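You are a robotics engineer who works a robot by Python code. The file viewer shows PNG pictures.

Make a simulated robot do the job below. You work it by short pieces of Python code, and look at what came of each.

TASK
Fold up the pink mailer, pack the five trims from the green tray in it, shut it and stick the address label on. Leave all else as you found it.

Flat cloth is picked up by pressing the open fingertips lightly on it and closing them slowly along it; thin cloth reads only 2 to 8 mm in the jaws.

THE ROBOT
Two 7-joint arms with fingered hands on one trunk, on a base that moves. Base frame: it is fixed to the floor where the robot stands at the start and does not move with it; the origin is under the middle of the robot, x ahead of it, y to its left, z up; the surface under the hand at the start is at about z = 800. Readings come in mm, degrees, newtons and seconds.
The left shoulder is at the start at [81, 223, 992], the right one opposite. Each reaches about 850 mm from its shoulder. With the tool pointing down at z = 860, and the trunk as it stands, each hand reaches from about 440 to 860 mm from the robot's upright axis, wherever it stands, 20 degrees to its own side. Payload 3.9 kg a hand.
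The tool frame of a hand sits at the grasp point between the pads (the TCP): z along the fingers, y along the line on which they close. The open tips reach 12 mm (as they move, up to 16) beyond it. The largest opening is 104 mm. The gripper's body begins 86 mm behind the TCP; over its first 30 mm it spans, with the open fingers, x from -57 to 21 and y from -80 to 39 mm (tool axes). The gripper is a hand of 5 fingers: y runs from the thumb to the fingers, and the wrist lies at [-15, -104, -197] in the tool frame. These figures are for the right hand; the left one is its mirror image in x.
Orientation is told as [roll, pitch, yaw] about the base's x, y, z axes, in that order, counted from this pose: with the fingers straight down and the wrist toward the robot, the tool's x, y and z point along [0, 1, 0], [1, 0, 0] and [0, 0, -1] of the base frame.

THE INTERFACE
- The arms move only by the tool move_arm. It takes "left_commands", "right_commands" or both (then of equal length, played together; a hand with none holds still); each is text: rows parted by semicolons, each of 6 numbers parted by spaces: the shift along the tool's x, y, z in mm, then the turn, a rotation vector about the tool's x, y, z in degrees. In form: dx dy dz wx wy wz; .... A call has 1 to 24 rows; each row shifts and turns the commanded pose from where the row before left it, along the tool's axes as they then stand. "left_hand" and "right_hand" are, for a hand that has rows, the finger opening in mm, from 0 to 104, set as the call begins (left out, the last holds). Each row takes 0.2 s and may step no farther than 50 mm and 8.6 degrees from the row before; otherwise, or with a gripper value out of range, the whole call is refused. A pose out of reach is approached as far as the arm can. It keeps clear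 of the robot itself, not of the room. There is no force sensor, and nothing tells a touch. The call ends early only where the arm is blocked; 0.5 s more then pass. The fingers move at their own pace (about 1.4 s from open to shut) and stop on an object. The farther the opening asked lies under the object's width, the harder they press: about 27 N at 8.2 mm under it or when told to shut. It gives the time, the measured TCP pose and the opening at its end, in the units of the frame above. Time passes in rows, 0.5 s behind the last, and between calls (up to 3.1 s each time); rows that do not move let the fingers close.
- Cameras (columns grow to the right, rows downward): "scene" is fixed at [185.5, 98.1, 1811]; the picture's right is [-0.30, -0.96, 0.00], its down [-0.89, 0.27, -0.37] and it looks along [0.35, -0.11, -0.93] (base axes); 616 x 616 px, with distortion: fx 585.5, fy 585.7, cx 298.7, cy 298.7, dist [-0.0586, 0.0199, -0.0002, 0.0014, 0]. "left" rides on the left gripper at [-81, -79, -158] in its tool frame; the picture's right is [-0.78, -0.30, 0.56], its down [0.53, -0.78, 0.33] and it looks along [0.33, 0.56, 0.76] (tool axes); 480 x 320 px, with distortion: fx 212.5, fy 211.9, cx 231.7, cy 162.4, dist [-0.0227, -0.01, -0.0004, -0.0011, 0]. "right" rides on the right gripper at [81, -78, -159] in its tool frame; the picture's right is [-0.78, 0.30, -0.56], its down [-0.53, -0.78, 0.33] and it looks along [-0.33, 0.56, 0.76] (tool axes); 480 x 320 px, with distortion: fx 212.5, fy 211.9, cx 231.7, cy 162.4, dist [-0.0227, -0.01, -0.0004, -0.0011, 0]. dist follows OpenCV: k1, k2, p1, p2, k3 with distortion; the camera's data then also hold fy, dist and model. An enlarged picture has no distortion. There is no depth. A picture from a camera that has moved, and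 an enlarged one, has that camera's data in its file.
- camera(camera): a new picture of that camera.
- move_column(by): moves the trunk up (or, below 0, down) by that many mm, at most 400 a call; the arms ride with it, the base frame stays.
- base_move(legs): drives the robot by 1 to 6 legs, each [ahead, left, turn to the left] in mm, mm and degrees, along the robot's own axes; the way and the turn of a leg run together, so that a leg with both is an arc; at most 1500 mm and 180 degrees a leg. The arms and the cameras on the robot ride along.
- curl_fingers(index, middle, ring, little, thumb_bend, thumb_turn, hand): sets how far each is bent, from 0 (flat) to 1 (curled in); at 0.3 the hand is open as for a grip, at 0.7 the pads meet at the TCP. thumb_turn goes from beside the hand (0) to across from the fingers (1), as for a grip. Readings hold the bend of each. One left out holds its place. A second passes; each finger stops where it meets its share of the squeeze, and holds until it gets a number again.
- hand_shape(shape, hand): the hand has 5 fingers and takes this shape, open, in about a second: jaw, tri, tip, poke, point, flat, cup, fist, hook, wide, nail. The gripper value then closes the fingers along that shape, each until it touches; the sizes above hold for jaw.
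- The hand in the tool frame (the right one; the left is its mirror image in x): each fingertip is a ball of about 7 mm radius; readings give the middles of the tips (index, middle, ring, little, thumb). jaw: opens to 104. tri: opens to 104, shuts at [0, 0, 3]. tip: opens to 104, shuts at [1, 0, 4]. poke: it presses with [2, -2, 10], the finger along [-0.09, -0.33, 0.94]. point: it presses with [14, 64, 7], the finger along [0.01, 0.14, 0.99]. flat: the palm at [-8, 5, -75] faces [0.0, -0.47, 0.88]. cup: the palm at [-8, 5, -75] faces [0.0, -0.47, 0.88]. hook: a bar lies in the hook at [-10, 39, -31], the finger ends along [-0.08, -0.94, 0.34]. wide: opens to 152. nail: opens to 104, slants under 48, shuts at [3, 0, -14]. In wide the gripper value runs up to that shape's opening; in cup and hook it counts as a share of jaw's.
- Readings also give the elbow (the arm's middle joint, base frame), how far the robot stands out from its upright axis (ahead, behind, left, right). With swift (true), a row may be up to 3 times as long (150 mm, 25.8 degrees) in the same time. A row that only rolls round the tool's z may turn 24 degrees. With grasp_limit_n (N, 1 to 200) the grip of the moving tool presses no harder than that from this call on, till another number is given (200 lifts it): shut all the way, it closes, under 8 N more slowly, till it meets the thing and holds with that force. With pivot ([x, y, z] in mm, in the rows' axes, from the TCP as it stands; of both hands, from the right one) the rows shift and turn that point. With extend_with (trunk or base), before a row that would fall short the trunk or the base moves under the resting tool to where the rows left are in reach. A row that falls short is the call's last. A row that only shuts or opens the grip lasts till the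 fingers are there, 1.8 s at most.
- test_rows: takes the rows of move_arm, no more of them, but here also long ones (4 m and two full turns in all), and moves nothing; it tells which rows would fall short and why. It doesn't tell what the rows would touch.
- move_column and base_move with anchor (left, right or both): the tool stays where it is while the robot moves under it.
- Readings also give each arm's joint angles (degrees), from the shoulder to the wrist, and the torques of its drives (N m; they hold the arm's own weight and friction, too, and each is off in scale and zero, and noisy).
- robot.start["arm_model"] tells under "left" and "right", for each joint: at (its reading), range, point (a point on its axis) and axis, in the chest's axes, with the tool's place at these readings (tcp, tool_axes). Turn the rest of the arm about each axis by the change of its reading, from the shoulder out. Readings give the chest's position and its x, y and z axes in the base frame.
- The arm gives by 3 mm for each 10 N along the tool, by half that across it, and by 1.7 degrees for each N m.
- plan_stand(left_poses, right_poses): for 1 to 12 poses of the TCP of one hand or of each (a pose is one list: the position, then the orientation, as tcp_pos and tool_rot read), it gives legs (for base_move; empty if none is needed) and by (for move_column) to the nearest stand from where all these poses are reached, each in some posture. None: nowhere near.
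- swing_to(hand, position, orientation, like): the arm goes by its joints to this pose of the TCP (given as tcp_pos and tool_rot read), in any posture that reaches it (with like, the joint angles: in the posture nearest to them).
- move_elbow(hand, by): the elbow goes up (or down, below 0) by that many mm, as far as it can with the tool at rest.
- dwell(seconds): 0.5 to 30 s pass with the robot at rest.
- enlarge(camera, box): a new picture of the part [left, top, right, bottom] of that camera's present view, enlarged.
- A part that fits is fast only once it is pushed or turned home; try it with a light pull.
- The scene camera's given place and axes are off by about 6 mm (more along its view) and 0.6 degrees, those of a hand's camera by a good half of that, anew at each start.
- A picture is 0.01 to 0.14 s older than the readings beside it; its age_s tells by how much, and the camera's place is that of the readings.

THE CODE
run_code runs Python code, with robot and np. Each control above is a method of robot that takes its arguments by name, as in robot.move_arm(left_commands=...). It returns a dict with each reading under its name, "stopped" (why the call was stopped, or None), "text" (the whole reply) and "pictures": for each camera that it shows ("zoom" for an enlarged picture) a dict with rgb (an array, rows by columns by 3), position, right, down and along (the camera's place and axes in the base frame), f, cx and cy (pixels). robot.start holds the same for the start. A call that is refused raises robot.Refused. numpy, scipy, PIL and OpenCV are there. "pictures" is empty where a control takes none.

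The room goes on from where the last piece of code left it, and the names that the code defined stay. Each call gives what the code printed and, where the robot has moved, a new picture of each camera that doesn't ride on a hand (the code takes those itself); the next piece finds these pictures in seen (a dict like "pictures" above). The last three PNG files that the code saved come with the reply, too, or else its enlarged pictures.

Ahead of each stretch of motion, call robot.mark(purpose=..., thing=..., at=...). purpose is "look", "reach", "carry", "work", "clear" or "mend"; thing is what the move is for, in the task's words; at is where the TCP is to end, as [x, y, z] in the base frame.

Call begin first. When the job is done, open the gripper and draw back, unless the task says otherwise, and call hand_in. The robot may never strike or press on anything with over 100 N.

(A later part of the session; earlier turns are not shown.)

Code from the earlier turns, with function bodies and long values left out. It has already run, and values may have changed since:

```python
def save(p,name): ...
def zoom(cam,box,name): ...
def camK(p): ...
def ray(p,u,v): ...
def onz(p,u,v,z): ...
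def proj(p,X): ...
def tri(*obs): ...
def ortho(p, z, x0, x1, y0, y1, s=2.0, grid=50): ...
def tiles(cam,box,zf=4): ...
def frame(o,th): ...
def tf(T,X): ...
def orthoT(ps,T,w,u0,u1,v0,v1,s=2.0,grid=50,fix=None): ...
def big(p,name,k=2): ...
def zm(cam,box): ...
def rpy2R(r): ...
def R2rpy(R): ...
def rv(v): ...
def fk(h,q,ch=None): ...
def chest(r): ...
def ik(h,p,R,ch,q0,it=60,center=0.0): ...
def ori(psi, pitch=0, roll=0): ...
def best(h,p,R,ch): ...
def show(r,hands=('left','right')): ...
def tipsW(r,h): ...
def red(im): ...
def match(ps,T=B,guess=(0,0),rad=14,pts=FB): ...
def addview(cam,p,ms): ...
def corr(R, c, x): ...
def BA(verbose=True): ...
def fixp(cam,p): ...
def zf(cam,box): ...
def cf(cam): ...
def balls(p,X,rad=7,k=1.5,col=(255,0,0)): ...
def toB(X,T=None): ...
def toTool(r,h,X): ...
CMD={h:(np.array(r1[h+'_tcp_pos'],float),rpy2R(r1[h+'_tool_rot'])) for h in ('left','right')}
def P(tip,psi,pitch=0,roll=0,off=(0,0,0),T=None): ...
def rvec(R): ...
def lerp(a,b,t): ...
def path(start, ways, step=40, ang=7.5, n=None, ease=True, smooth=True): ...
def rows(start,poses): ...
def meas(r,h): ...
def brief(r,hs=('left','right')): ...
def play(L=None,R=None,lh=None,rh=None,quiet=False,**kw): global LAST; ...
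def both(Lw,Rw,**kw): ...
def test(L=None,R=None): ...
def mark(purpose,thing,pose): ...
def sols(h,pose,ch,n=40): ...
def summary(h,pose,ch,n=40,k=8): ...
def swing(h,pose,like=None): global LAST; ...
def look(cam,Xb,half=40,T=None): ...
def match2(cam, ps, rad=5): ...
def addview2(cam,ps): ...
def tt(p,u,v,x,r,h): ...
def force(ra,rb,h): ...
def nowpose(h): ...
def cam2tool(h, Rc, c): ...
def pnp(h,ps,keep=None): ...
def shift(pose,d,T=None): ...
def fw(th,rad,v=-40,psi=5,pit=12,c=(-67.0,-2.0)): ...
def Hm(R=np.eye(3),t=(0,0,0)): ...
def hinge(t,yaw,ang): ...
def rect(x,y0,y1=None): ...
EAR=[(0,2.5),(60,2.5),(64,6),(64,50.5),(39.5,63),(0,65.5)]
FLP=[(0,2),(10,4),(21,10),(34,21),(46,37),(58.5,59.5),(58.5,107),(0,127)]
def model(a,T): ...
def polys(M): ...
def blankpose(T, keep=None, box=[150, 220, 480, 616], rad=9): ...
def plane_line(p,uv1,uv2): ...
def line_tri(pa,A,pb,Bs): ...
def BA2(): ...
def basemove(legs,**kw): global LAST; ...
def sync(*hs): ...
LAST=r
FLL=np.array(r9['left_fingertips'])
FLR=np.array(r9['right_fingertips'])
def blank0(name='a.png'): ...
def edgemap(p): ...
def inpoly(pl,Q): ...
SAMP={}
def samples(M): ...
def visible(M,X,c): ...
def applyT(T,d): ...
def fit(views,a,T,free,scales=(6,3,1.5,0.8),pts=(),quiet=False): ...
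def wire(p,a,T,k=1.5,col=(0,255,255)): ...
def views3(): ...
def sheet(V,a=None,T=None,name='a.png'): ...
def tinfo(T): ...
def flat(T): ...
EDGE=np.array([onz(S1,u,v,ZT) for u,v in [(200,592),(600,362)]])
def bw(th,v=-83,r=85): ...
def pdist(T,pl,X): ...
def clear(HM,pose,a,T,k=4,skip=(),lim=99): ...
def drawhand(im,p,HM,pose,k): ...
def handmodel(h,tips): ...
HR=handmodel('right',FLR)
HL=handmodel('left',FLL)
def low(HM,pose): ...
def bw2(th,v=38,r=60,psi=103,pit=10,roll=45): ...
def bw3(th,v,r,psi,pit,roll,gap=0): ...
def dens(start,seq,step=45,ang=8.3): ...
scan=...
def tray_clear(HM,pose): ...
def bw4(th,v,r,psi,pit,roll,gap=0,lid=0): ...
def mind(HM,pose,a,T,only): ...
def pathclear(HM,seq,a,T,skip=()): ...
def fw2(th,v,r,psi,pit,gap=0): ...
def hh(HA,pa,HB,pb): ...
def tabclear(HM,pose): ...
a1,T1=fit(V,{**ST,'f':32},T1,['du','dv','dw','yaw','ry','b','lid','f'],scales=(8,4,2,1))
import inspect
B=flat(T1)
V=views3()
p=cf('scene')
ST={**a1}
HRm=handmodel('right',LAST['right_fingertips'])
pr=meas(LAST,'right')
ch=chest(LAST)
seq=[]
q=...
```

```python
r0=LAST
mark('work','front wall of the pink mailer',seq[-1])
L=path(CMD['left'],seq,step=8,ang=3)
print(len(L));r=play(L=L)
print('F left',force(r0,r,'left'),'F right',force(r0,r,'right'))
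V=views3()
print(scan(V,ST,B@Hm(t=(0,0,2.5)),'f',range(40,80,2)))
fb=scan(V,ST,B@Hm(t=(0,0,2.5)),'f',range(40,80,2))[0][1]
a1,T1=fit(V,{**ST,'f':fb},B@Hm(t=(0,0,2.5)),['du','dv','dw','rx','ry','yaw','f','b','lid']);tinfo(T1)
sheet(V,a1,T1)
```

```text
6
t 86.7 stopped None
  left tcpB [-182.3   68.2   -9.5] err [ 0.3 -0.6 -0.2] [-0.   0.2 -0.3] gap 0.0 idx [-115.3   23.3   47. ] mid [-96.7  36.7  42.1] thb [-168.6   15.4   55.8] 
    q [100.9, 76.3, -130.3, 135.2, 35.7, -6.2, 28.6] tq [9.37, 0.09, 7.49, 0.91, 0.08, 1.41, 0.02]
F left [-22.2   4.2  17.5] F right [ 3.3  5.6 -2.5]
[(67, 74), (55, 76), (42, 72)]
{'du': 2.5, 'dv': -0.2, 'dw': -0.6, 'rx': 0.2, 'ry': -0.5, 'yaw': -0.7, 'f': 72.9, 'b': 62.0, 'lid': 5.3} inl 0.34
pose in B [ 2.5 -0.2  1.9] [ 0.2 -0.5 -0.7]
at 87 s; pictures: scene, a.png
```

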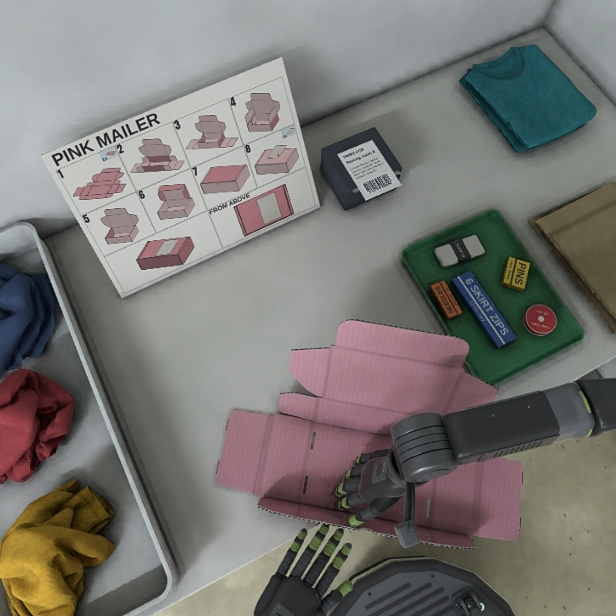

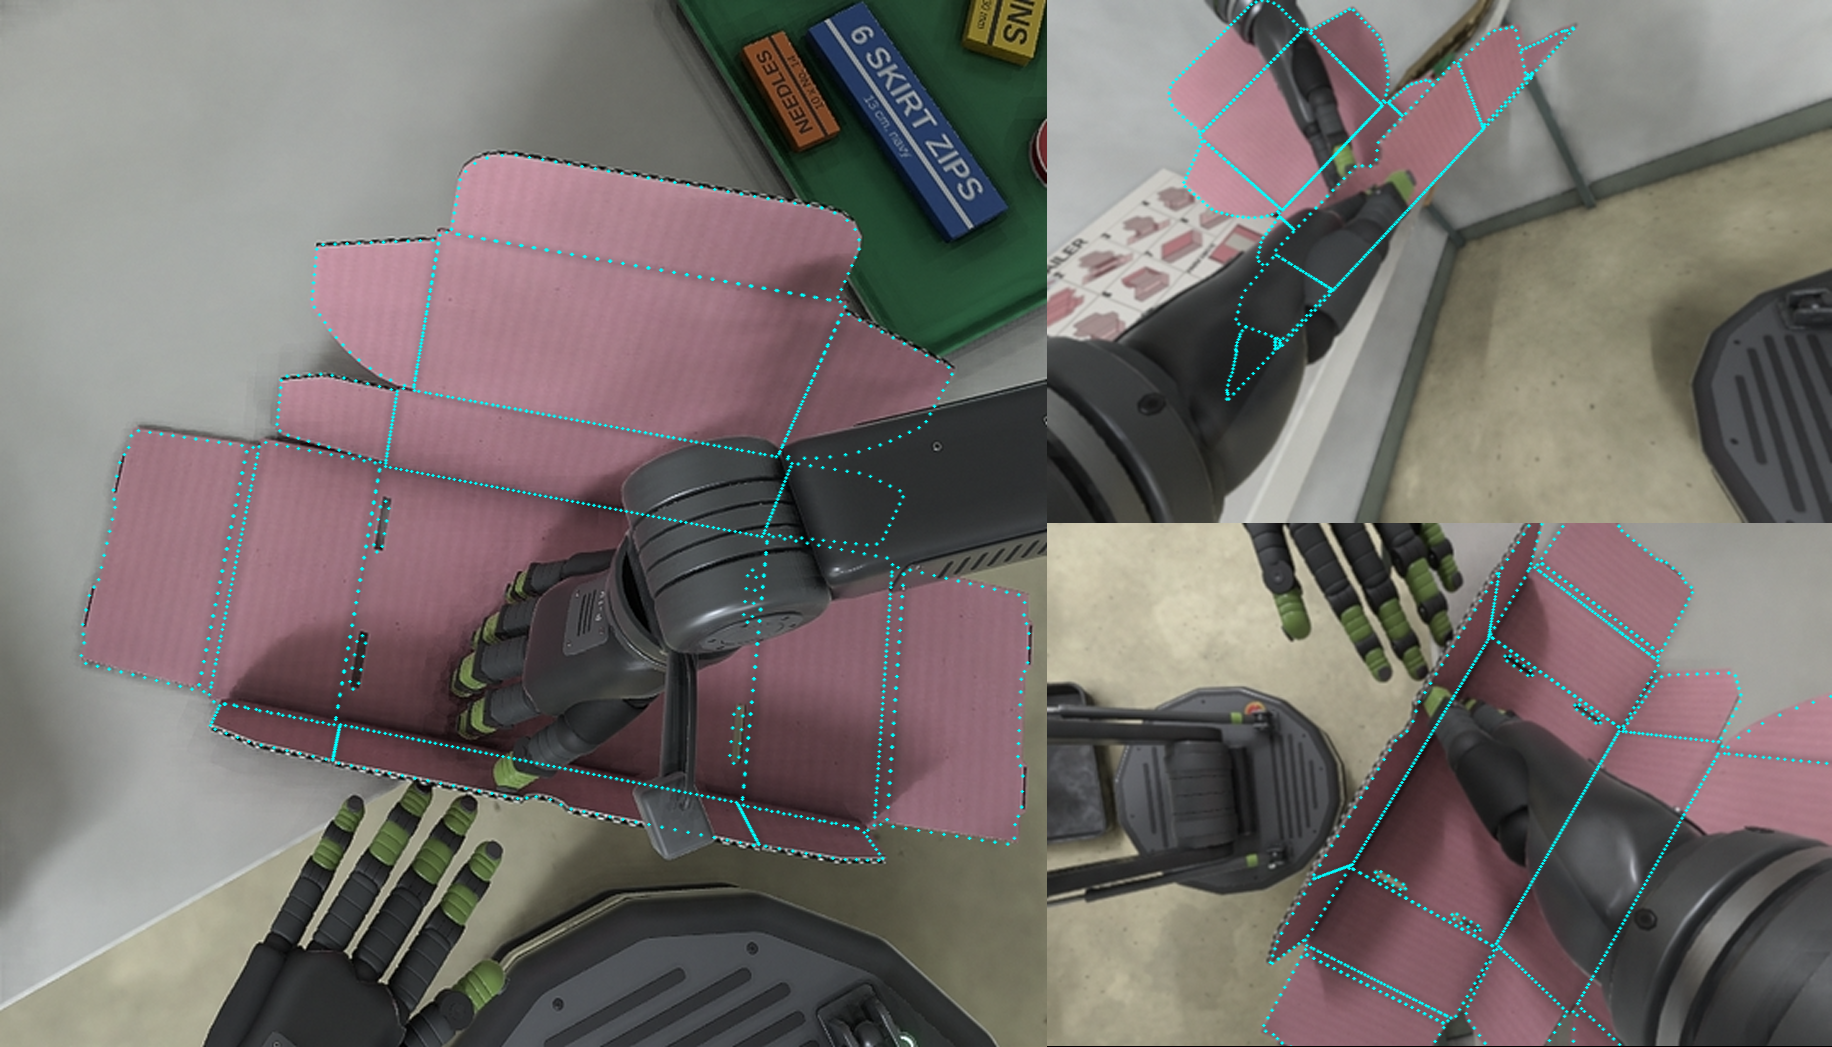

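```python
B=flat(T1);ST={**a1}
HLm=handmodel('left',LAST['left_fingertips']);pl=meas(LAST,'left')
print(toB(tipsW(LAST,'left')), LAST['left_fingertips'])
print(clear(HLm,pl,ST,B,4))
HRm=handmodel('right',LAST['right_fingertips']);pr=meas(LAST,'right')
print(toB(tipsW(LAST,'right')));print(clear(HRm,pr,ST,B,6))
z=look('right',[-85,45,45],60);big(z,'a.png',2)
z=look('scene',[-85,45,45],70);big(z,'b.png',1)
print(toB(EDGE))
```

```text
[[-118.1   22.1   47. ]
 [ -99.7   35.8   42.1]
 [ -97.3   61.4   52.4]
 [-110.6   91.3   53. ]
 [-171.3   13.6   55.8]] [[-10.7, 95.3, -22.6], [9.6, 103.4, -14.1], [33.7, 99.0, -27.0], [54.9, 76.1, -37.0], [-41.4, 57.4, -47.2]]
[(4.5, 'ring3', 'f', 'out', (57, -61)), (9.8, 'mid3', 'f', 'out', (48, -35)), (17.0, 'lit3', 'f', 'out', (61, -91)), (19.4, 'ring2', 'f', 'out', (63, -67))]
[[-60.4  37.9  20.3]
 [-40.7  43.5   7.7]
 [-17.5  37.6  11.7]
 [  8.2  24.   29.2]
 [-80.8  18.6  66.6]]
[(-0.7, 'mid3', 'base', 'in', (-40, 43)), (0.1, 'th3', 'f', 'in', (66, -18)), (3.3, 'ring3', 'base', 'in', (-17, 37)), (6.5, 'idx3', 'f', 'in', (15, -37)), (11.9, 'idx3', 'base', 'in', (-60, 37)), (13.9, 'idx2', 'f', 'in', (31, -28))]
[[-225.7  234.     0. ]
 [ 266.3 -383.     0. ]]
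at 87 s; pictures: a.png, b.png
```

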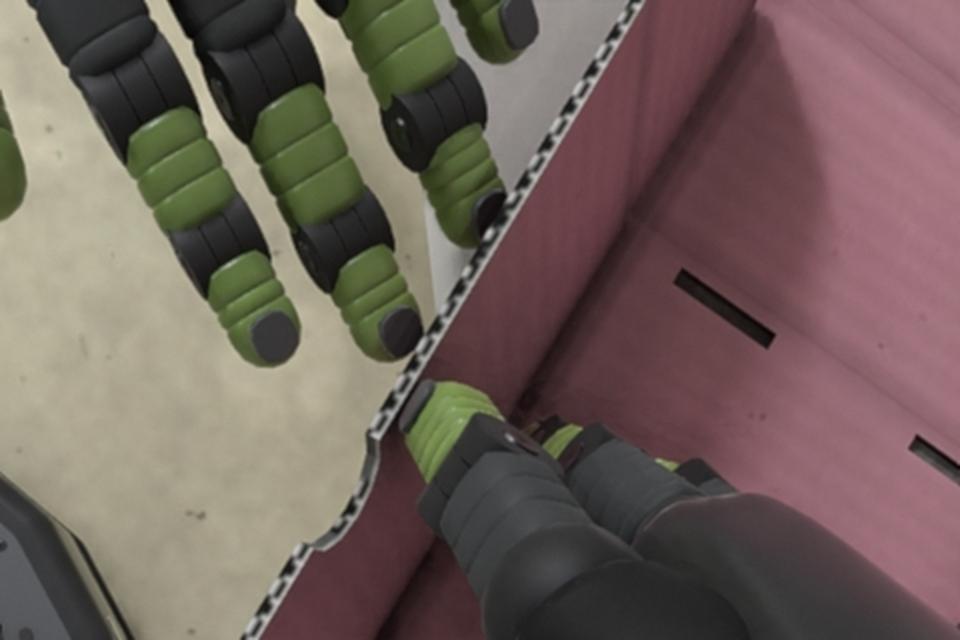

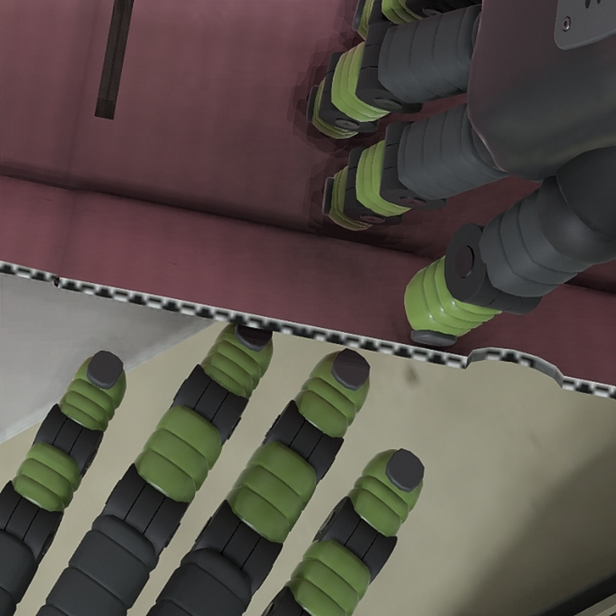

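```python
ch=chest(LAST);qR=LAST['right_joint angles'];qL=LAST['left_joint angles']
allp=[k for k in SAMP if not k.startswith('slot') and k!='base']
res=[]
for u in (12,18,24,30):
  for psi in (75,85,95):
    for pit in (-25,-35,-45):
      for roll in (5,12,20):
        ps=P([u,18,8],psi,pit,roll,off=FLR[1])
        c1=min(mind(HR,ps,{**ST,'f':th},B,('f','eFR'))[0] for th in (95,110,125,142))
        c2=mind(HR,ps,ST,B,('b','lid','flR','eBR','tuck'))
        res.append((min(c1,c2[0]),c1,c2,u,psi,pit,roll))
res.sort(key=lambda x:-x[0])
for r_ in res[:14]:
    _,c1,c2,u,psi,pit,roll=r_;ps=P([u,18,8],psi,pit,roll,off=FLR[1]);q,e,m,pts=ik('right',*ps,ch,qR,center=0.3)
    print(r_[1:],q.round(),round(e,1),round(m),toB(ps[0]+FLR@ps[1].T)[:,2].round())
```

```text
(8.6, (8.9, 'lit3', 'b'), 18, 85, -45, 12) [101.  23. -97.  87. 108. -90.  13.] 0.0 25 [23.  8. 13. 32. 72.]
(8.3, (7.8, 'lit3', 'b'), 24, 95, -45, 5) [ 104.   21. -100.   89.  103.  -90.    7.] 0.0 25 [21.  8. 16. 38. 67.]
(7.6, (11.7, 'lit3', 'b'), 18, 75, -45, 12) [100.  25. -96.  90. 107. -88.  25.] 0.0 27 [23.  8. 13. 32. 72.]
(7.4, (7.6, 'lit3', 'b'), 18, 75, -25, 20) [ 90.  42. -89. 108.  97. -69.  27.] 0.0 36 [25.  8.  8. 20. 69.]
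(7.4, (8.7, 'lit3', 'b'), 18, 85, -35, 12) [ 98.  31. -93.  98. 101. -82.  17.] 0.0 33 [23.  8. 12. 30. 69.]
(10.1, (7.4, 'lit3', 'b'), 18, 95, -45, 12) [102.  21. -98.  84. 107. -92.   2.] 0.0 23 [23.  8. 13. 32. 72.]
(8.5, (7.1, 'lit3', 'b'), 24, 75, -35, 12) [ 97.  33. -93. 101.  99. -80.  29.] 0.0 35 [23.  8. 12. 30. 69.]
(10.4, (6.9, 'lit3', 'b'), 18, 75, -35, 20) [ 94.  35. -90.  98. 105. -79.  23.] 0.0 36 [25.  8.  9. 23. 74.]
(7.5, (6.8, 'lit3', 'b'), 12, 95, -45, 20) [ 99.  21. -97.  78. 113. -94.  -4.] 0.0 21 [26.  8.  9. 25. 77.]
(7.4, (6.7, 'lit3', 'b'), 30, 75, -45, 5) [103.  23. -98.  91. 104. -88.  28.] 0.0 27 [21.  8. 16. 38. 67.]
(6.4, (8.3, 'lit3', 'b'), 12, 85, -45, 20) [ 98.  24. -95.  82. 113. -91.   7.] 0.0 24 [26.  8.  9. 25. 77.]
(12.1, (6.4, 'lit3', 'b'), 24, 75, -45, 12) [101.  25. -96.  89. 107. -88.  24.] 0.0 27 [23.  8. 13. 32. 72.]
(6.3, (8.4, 'lit3', 'b'), 12, 85, -35, 20) [ 94.  33. -90.  94. 107. -82.  11.] 0.0 33 [25.  8.  9. 23. 74.]
(8.4, (6.3, 'lit3', 'b'), 18, 95, -35, 12) [ 98.  30. -93.  94. 102. -84.   4.] 0.0 31 [23.  8. 12. 30. 69.]
at 87 s; pictures: none, as the robot has not moved
```

```python
hold2=P([19,22,0],80,-35,14,off=FLR[1]);h2c=shift(hold2,[0,0,8])
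print([mind(HR,h2c,{**ST,'f':th},B,('f','eFR')) for th in (72,95,110,125,142)],mind(HR,h2c,ST,B,('b','lid','flR','eBR','tuck')))
q=qL;seq2=[]
for th,r_,psi,pit in ((33,55,-27,28),(50,55,-26,26),(65,54,-25,22),(80,53,-24,17),(95,52,-23,12),(110,52,-22,7),(125,52,-22,3),(139,52,-22,0)):
    ps,c=fw2(th,16,r_,psi,pit,0 if th>33 else 3);q,e,m,pts=ik('left',*ps,ch,q)
    print(th,toB(ps[0]).round(),toB(ps[0]+ps[1]@FLL[1]).round(),c,clear(HL,ps,{**ST,'f':th},B,3),'q',q.round(),round(e,1),round(m),'tab',tabclear(HL,ps),'hh',hh(HL,ps,HR,h2c));seq2.append(ps)
```

```text
[(57.8, 'th3', 'f'), (33.4, 'th3', 'f'), (17.0, 'th3', 'f'), (8.9, 'th3', 'f'), (9.1, 'idx2', 'f')] (8.1, 'lit3', 'b')
33 [-201.   45.  -45.] [-121.   16.   22.] (3.0, 'ring3', 'f') [(3.0, 'ring3', 'f', 'out', (53, -40)), (3.2, 'mid3', 'f', 'out', (55, -15)), (11.1, 'ring2', 'f', 'out', (67, -47))] q [ 54.  78. -92. 132.  19.   0.  32.] 0.2 12 tab (27.7, 'lit3') hh (96.8, 'mid3', 'th3')
50 [-193.   45.  -27.] [-110.   16.   38.] (0.0, 'ring3', 'f') [(0.0, 'ring3', 'f', 'out', (53, -40)), (0.6, 'mid3', 'f', 'out', (55, -16)), (11.0, 'lit3', 'f', 'out', (61, -70))] q [  67.   78. -101.  135.   22.   -5.   34.] 0.1 9 tab (35.5, 'lit3') hh (81.1, 'mid3', 'th3')
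65 [-186.   45.  -12.] [-99.  16.  47.] (-0.0, 'ring3', 'f') [(-0.0, 'ring3', 'f', 'out', (53, -40)), (0.7, 'mid3', 'f', 'out', (53, -15)), (12.3, 'lit3', 'f', 'out', (60, -70))] q [  81.   76. -110.  138.   30.  -12.   32.] 0.1 6 tab (42.5, 'lit3') hh (67.8, 'mid3', 'th3')
80 [-178.   46.    2.] [-86.  16.  52.] (-0.0, 'ring3', 'f') [(-0.0, 'ring3', 'f', 'out', (53, -40)), (0.5, 'mid3', 'f', 'out', (53, -16)), (13.5, 'lit3', 'f', 'out', (59, -70))] q [  90.   73. -114.  139.   40.  -21.   30.] 0.1 5 tab (47.5, 'ring3') hh (53.8, 'mid3', 'th3')
95 [-168.   46.   12.] [-72.  16.  53.] (0.0, 'mid3', 'f') [(0.0, 'mid3', 'f', 'out', (52, -15)), (0.1, 'ring3', 'f', 'out', (53, -40)), (14.9, 'lit3', 'f', 'out', (57, -69))] q [  95.   68. -113.  140.   47.  -29.   31.] 0.0 4 tab (48.7, 'ring3') hh (40.1, 'mid3', 'th3')
110 [-157.   45.   20.] [-58.  16.  52.] (0.0, 'mid3', 'f') [(0.0, 'mid3', 'f', 'out', (52, -16)), (1.1, 'ring3', 'f', 'out', (54, -40)), (17.1, 'lit3', 'f', 'out', (56, -69))] q [ 100.   63. -112.  139.   53.  -36.   32.] 0.0 5 tab (46.1, 'mid3') hh (28.2, 'mid3', 'th3')
125 [-146.   46.   22.] [-45.  16.  48.] (-0.0, 'mid3', 'f') [(-0.0, 'mid3', 'f', 'out', (51, -16)), (1.9, 'ring3', 'f', 'out', (54, -39)), (16.4, 'idx3', 'f', 'out', (41, -1))] q [ 102.   58. -112.  136.   59.  -40.   32.] 0.0 8 tab (41.3, 'mid3') hh (20.6, 'mid3', 'th3')
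139 [-137.   46.   21.] [-35.  16.  41.] (0.0, 'mid3', 'f') [(0.0, 'mid3', 'f', 'out', (52, -16)), (2.7, 'ring3', 'f', 'out', (54, -39)), (13.8, 'idx3', 'f', 'out', (37, -1))] q [ 104.   54. -112.  133.   62.  -42.   32.] 0.0 11 tab (34.2, 'mid3') hh (20.4, 'mid3', 'th3')
at 87 s; pictures: none, as the robot has not moved
```

```python
mid_=fw2(48,36,55,-27,26,0)[0]
L=path(CMD['left'],[mid_,fw2(36,30,55,-27,28,2)[0],seq2[0]],step=14,ang=4)
up=shift(CMD['right'],[3,0,19]);over=shift(hold2,[0,0,20])
Rr=path(CMD['right'],[up,over,hold2],step=18,ang=4)
print(len(L),len(Rr));test(L=L)
print([c[0] for c in pathclear(HR,Rr,{**ST,'f':40},B,skip=('base',))])
mark('reach','base of the pink mailer',hold2)
n0=len(L)-1
r=play(L=L,R=[CMD['right']]*n0+Rr)
V=views3()
T0=B@Hm(t=(0,0,2.2));sc=scan(V,ST,T0,'f',range(20,60,2));print(sc)
a1,T1=fit(V,{**ST,'f':sc[0][1]},T0,['du','dv','dw','rx','ry','yaw','f','b','lid']);tinfo(T1)
sheet(V,a1,T1)
```

```text
5 6
every row is in reach
left fingertips at the last pose, as now bent (base frame): [[122.0, 27.0, 820.0], [145.0, 31.0, 817.0], [159.0, 52.0, 826.0], [162.0, 85.0, 824.0], [71.0, 47.0, 824.0]]
[15.3, 31.3, 37.0, 20.4, 7.3, 4.3]
t 89.3 stopped None
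  left tcpB [-199.8   47.2  -47.6] err [ 0.9  2.  -2.1] [ 0.1 -0.  -0.2] gap 0.0 idx [-139.2    3.9   17. ] mid [-120.1   16.9   13.3] thb [-193.3   -2.8   20.9] 
    q [56.9, 78.5, -95.4, 131.6, 33.4, 1.1, 17.4] tq [5.81, 6.74, 5.46, 3.07, 0.2, 0.85, -0.04]
  right tcpB [  2.6 -73.9  51. ] err [0.5 0.9 4.9] [ 0.8 -0.8 -0.2] gap 0.3 idx [ 0.2 21.2 20.5] mid [18.5 22.1  6.2] thb [-20.7   4.5  67.6] 
    q [96.0, 32.2, -91.3, 99.2, 100.2, -79.8, 22.1] tq [12.84, -0.67, 4.26, 0.05, -0.54, 0.51, 0.08]
[(156, 36), (153, 34), (144, 32)]
{'du': 1.2, 'dv': -2.5, 'dw': 0.1, 'rx': 0.5, 'ry': -0.4, 'yaw': 0.7, 'f': 35.5, 'b': 65.7, 'lid': 0.5} inl 0.37
pose in B [ 1.2 -2.5  2.3] [ 0.5 -0.4  0.7]
at 89 s; pictures: scene, a.png
```

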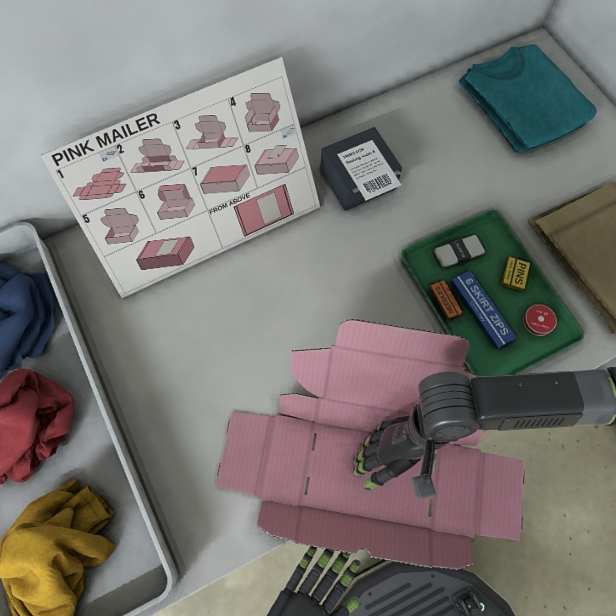

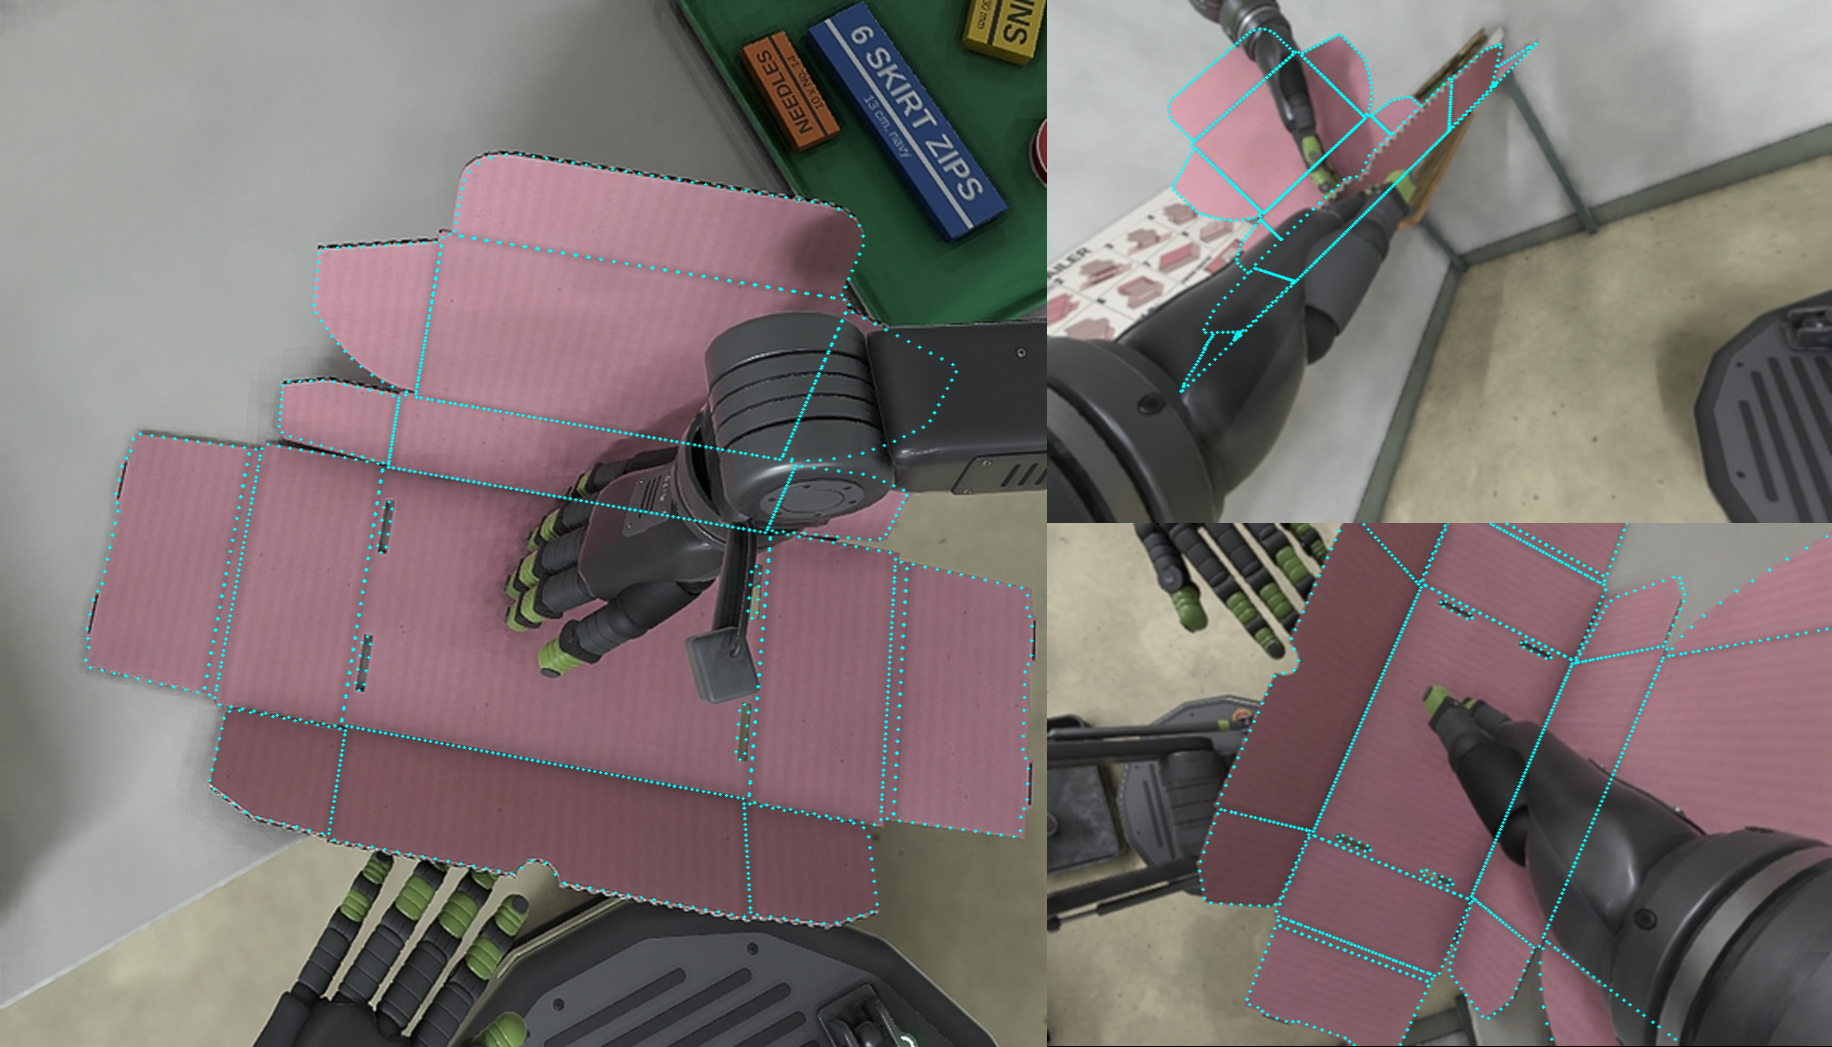

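```python
B=flat(T1);ST={**a1}
W=[fw2(th,v,r_,psi,pit,0)[0] for th,v,r_,psi,pit in ((38,14,56,-26,28),(50,11,56,-25,26),(65,9,55,-23,22),(80,9,54,-21,17),(95,12,53,-20,12),(108,15,53,-20,8))]
L=path(CMD['left'],W,step=11,ang=4);print(len(L));test(L=L)
mark('work','front wall of the pink mailer',W[-1])
r0=LAST
r=play(L=L,R=[shift(CMD['right'],[0,0,-2])])
V=views3()
T0=B@Hm(t=(0,0,2.2));sc=scan(V,ST,T0,'f',range(70,124,2));print(sc)
a1,T1=fit(V,{**ST,'f':sc[0][1]},T0,['du','dv','dw','rx','ry','yaw','f','b','lid']);tinfo(T1)
sheet(V,a1,T1)
```

```text
9
every row is in reach
left fingertips at the last pose, as now bent (base frame): [[176.0, -8.0, 855.0], [197.0, 0.0, 850.0], [210.0, 20.0, 858.0], [210.0, 53.0, 868.0], [126.0, 2.0, 875.0]]
t 91.6 stopped None
  left tcpB [-158.9   40.2   19.2] err [ 0.4 -0.2  0.1] [-0.1  0.  -0.1] gap 0.0 idx [-77.2  -1.1  55.8] mid [-61.9  16.2  49.4] thb [-126.   -15.8   74.1] 
    q [57.0, 63.0, -67.0, 141.3, 52.6, -52.2, 23.1] tq [10.56, 4.07, 7.13, 0.32, -0.76, 1.15, -0.02]
  right tcpB [  2.2 -69.2  49. ] err [2.2 3.2 4.9] [ 1.  -1.5 -0.5] gap 0.3 idx [ 1.7 26.2 19.3] mid [27.6 33.4  6.9] thb [-19.9   9.5  66.1] 
    q [95.6, 32.3, -91.5, 99.3, 99.2, -79.0, 22.6] tq [13.09, -1.3, 3.71, 2.17, 1.03, -0.6, -0.09]
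[(-282, 110), (-285, 108), (-313, 112)]
{'du': 12.9, 'dv': 5.4, 'dw': -0.5, 'rx': -0.5, 'ry': -1.1, 'yaw': 0.1, 'f': 99.2, 'b': 62.6, 'lid': 4.2} inl 0.4
pose in B [12.9  5.4  1.7] [-0.5 -1.1  0.1]
at 92 s; pictures: scene, a.png
```

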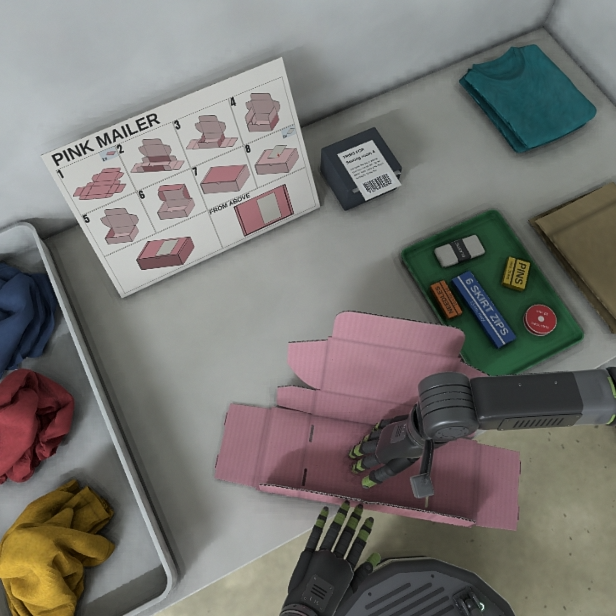

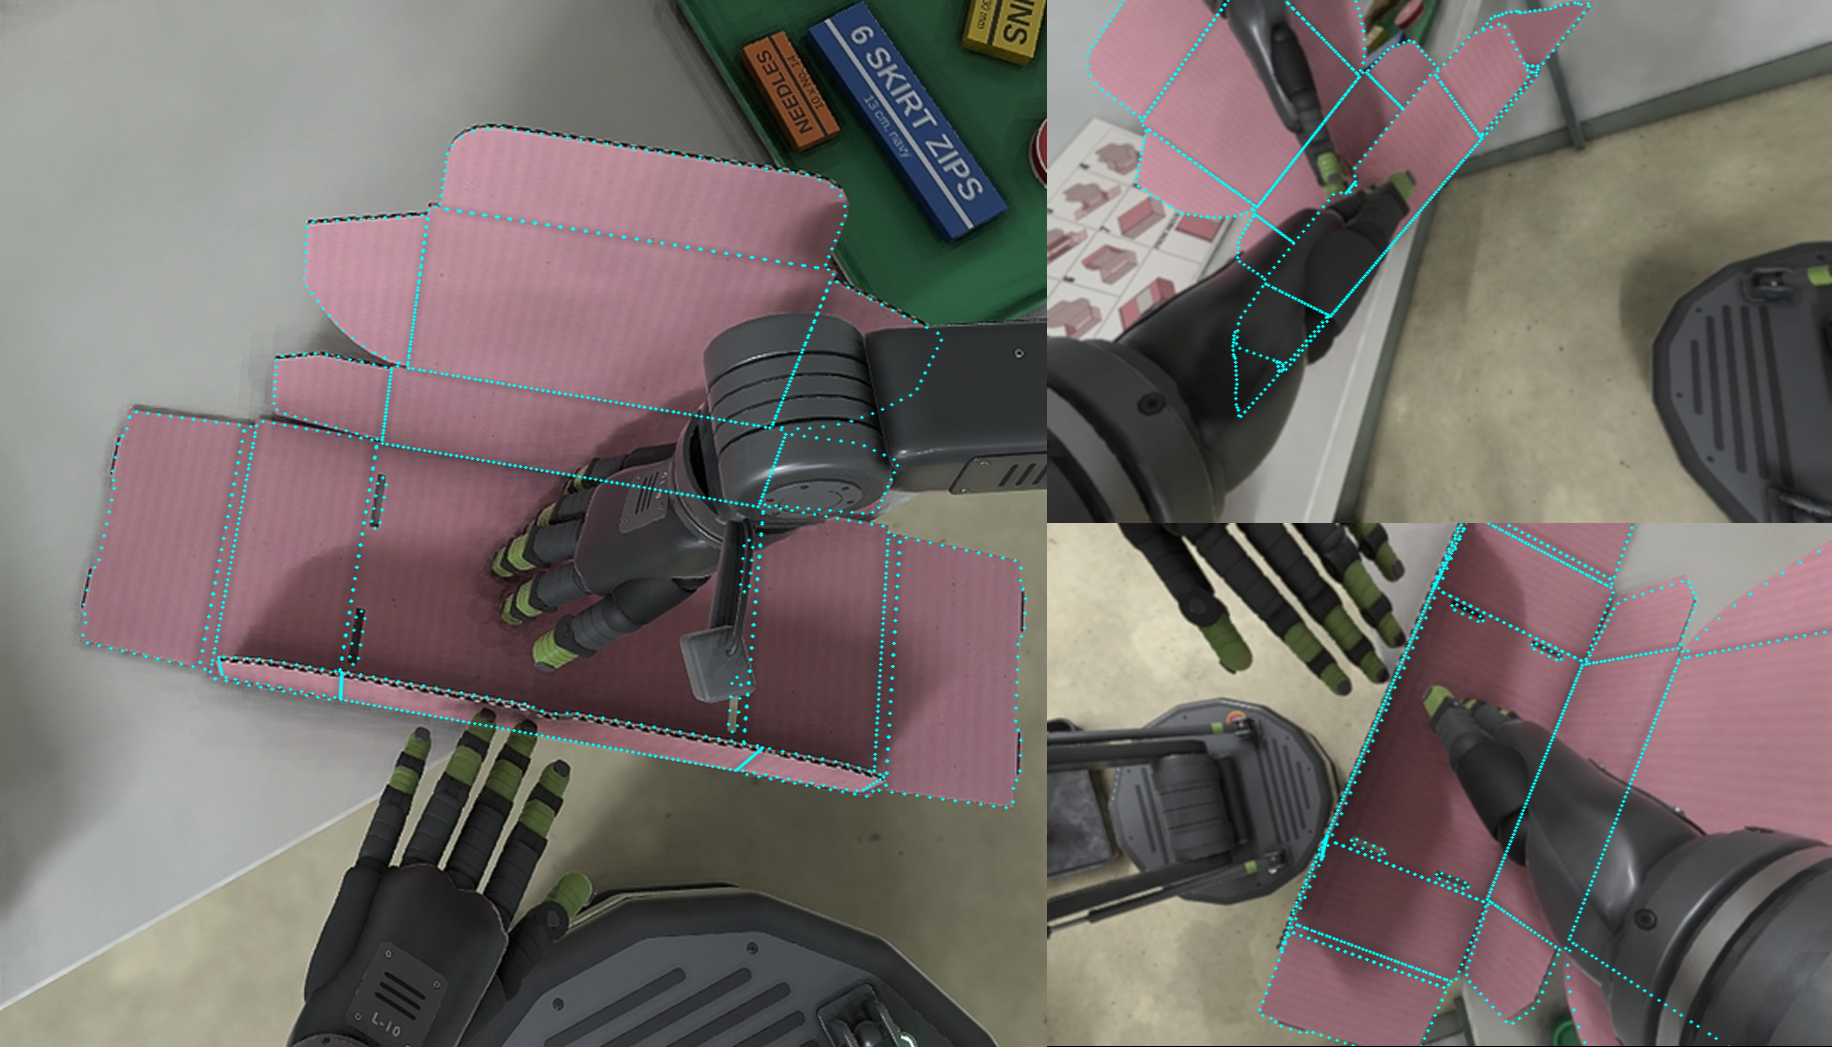

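```python
B=flat(T1);ST={**a1}
HRm=handmodel('right',LAST['right_fingertips']);pr=meas(LAST,'right');print(LAST['right_fingertips'],toB(tipsW(LAST,'right')))
def rotabout(pose,c,axis,deg):
    Rm=rv(np.array(axis,float)/np.linalg.norm(axis)*deg);return c+Rm@(pose[0]-c),Rm@pose[1]
tip=tipsW(LAST,'right')[1];ax=B[:3,:3]@np.array([0,1.,0])
for du in (0,5):
  for d in (0,6,10,14):
    ps=shift(rotabout(pr,tip,ax,d),[du,0,0])
    print(du,d,[mind(HRm,ps,{**ST,'f':th},B,('f','eFR'))[:2] for th in (110,120,130,142)],mind(HRm,ps,ST,B,('b','lid','flR','eBR','tuck')),toB(ps[0]+np.array(LAST['right_fingertips'])@ps[1].T)[:,2].round())
print(LAST['left_fingertips'],toB(tipsW(LAST,'left')))
print(clear(handmodel('left',LAST['left_fingertips']),meas(LAST,'left'),ST,B,3))
```

```text
[[11.0, 96.5, -23.5], [-15.3, 110.0, -24.6], [-32.7, 97.9, -24.8], [-55.0, 75.3, -36.9], [39.4, 56.7, -46.9]] [[-11.2  20.9  19.3]
 [ 14.7  28.    6.9]
 [ 31.   14.7   9.4]
 [ 55.1  -2.4  26.2]
 [-32.8   4.2  66.1]]
0 0 [(6.5, 'th3'), (1.1, 'th3'), (8.3, 'th3'), (-0.3, 'idx2')] (16.5, 'lit3', 'b') [19.  7.  9. 26. 66.]
0 6 [(13.4, 'th3'), (7.4, 'th3'), (10.9, 'th3'), (2.8, 'idx2')] (12.9, 'lit3', 'b') [22.  7.  8. 22. 71.]
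0 10 [(18.4, 'th3'), (12.2, 'th3'), (13.8, 'th3'), (4.6, 'idx2')] (10.7, 'lit3', 'b') [24.  7.  7. 19. 73.]
0 14 [(23.6, 'th3'), (17.1, 'th3'), (17.2, 'th3'), (6.5, 'idx3')] (8.7, 'lit3', 'b') [25.  7.  5. 16. 76.]
5 0 [(11.2, 'th3'), (3.5, 'th3'), (6.7, 'th3'), (4.6, 'idx2')] (12.1, 'lit3', 'b') [19.  7.  9. 26. 66.]
5 6 [(18.0, 'th3'), (10.8, 'th3'), (11.3, 'th3'), (7.6, 'idx2')] (8.5, 'lit3', 'b') [22.  7.  8. 22. 71.]
5 10 [(23.1, 'th3'), (15.8, 'th3'), (15.2, 'th3'), (9.5, 'idx2')] (6.3, 'lit3', 'b') [24.  7.  7. 19. 73.]
5 14 [(28.2, 'th3'), (20.9, 'th3'), (19.3, 'th3'), (11.0, 'idx3')] (4.2, 'lit3', 'b') [25.  7.  5. 16. 76.]
[[-10.8, 95.2, -23.4], [10.7, 102.6, -15.9], [30.5, 97.6, -24.9], [54.9, 76.1, -37.0], [-41.4, 57.4, -47.2]] [[ -90.1   -6.3   55.8]
 [ -74.8   11.    49.4]
 [ -73.8   31.7   57.6]
 [ -87.    62.6   66.5]
 [-138.9  -21.    74.1]]
[(6.1, 'mid3', 'f', 'out', (46, -10)), (6.4, 'ring3', 'f', 'out', (55, -31)), (20.9, 'lit3', 'f', 'out', (61, -62))]
at 92 s; pictures: none, as the robot has not moved
```

```python
Rt=shift(rotabout(CMD['right'],tip,ax,9),[5,0,0])
W=[fw2(th,v,r_,psi,pit,3)[0] for th,v,r_,psi,pit in ((108,13,54,-20,6),(119,15,54,-20,4),(129,16,54,-20,2),(139,17,54,-20,0))]
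L=path(CMD['left'],W,step=9,ang=4);Rr=path(CMD['right'],[Rt],n=3);print(len(L));test(L=L,R=Rr)
print([hh(HL,p_,HR,shift(Rt,[0,0,5]))[0] for p_ in L])
mark('work','front wall of the pink mailer',W[-1])
r0=LAST
r=play(L=L,R=Rr)
V=views3()
T0=B@Hm(t=(0,0,2.2));sc=scan(V,ST,T0,'f',range(110,150,2));print(sc)
a1,T1=fit(V,{**ST,'f':sc[0][1]},T0,['du','dv','dw','rx','ry','yaw','f','b','lid']);tinfo(T1)
sheet(V,a1,T1)
```

```text
6
every row is in reach
left fingertips at the last pose, as now bent (base frame): [[213.0, -18.0, 849.0], [234.0, -9.0, 842.0], [245.0, 8.0, 851.0], [248.0, 41.0, 862.0], [165.0, -11.0, 873.0]]
right fingertips at the last pose, as now bent (base frame): [[259.0, -25.0, 818.0], [283.0, -29.0, 801.0], [292.0, -49.0, 800.0], [309.0, -75.0, 813.0], [240.0, -33.0, 868.0]]
[36.9, 30.9, 25.5, 21.6, 20.5, 18.4]
t 93.4 stopped None
  left tcpB [-137.9   43.6   25.9] err [ 0.5 -0.1  1.6] [-0.1 -0.1 -0.3] gap 0.0 idx [-53.7   0.8  47.4] mid [-33.1  17.3  49. ] thb [-98.6 -15.1  73.3] 
    q [65.4, 52.5, -67.7, 132.9, 60.8, -64.8, 21.3] tq [11.37, 3.54, 6.56, -0.36, -0.6, 0.78, 0.04]
  right tcpB [ -1.5 -77.2  52.8] err [0.3 0.5 4.8] [ 1.6 -1.2 -0. ] gap 0.3 idx [-8.  18.3 24.3] mid [ 2.9 14.2  8.2] thb [-21.3   1.   73.9] 
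    q [92.3, 33.0, -88.4, 91.4, 107.7, -81.4, 12.9] tq [12.75, -0.52, 3.7, 0.06, -0.6, 0.24, 0.15]
[(313, 134), (307, 136), (296, 138)]
{'du': 0.3, 'dv': 0.8, 'dw': 2.2, 'rx': -0.2, 'ry': -0.5, 'yaw': -0.3, 'f': 137.9, 'b': 66.1, 'lid': 0.3} inl 0.39
pose in B [0.3 0.8 4.4] [-0.2 -0.5 -0.3]
at 93 s; pictures: scene, a.png
```

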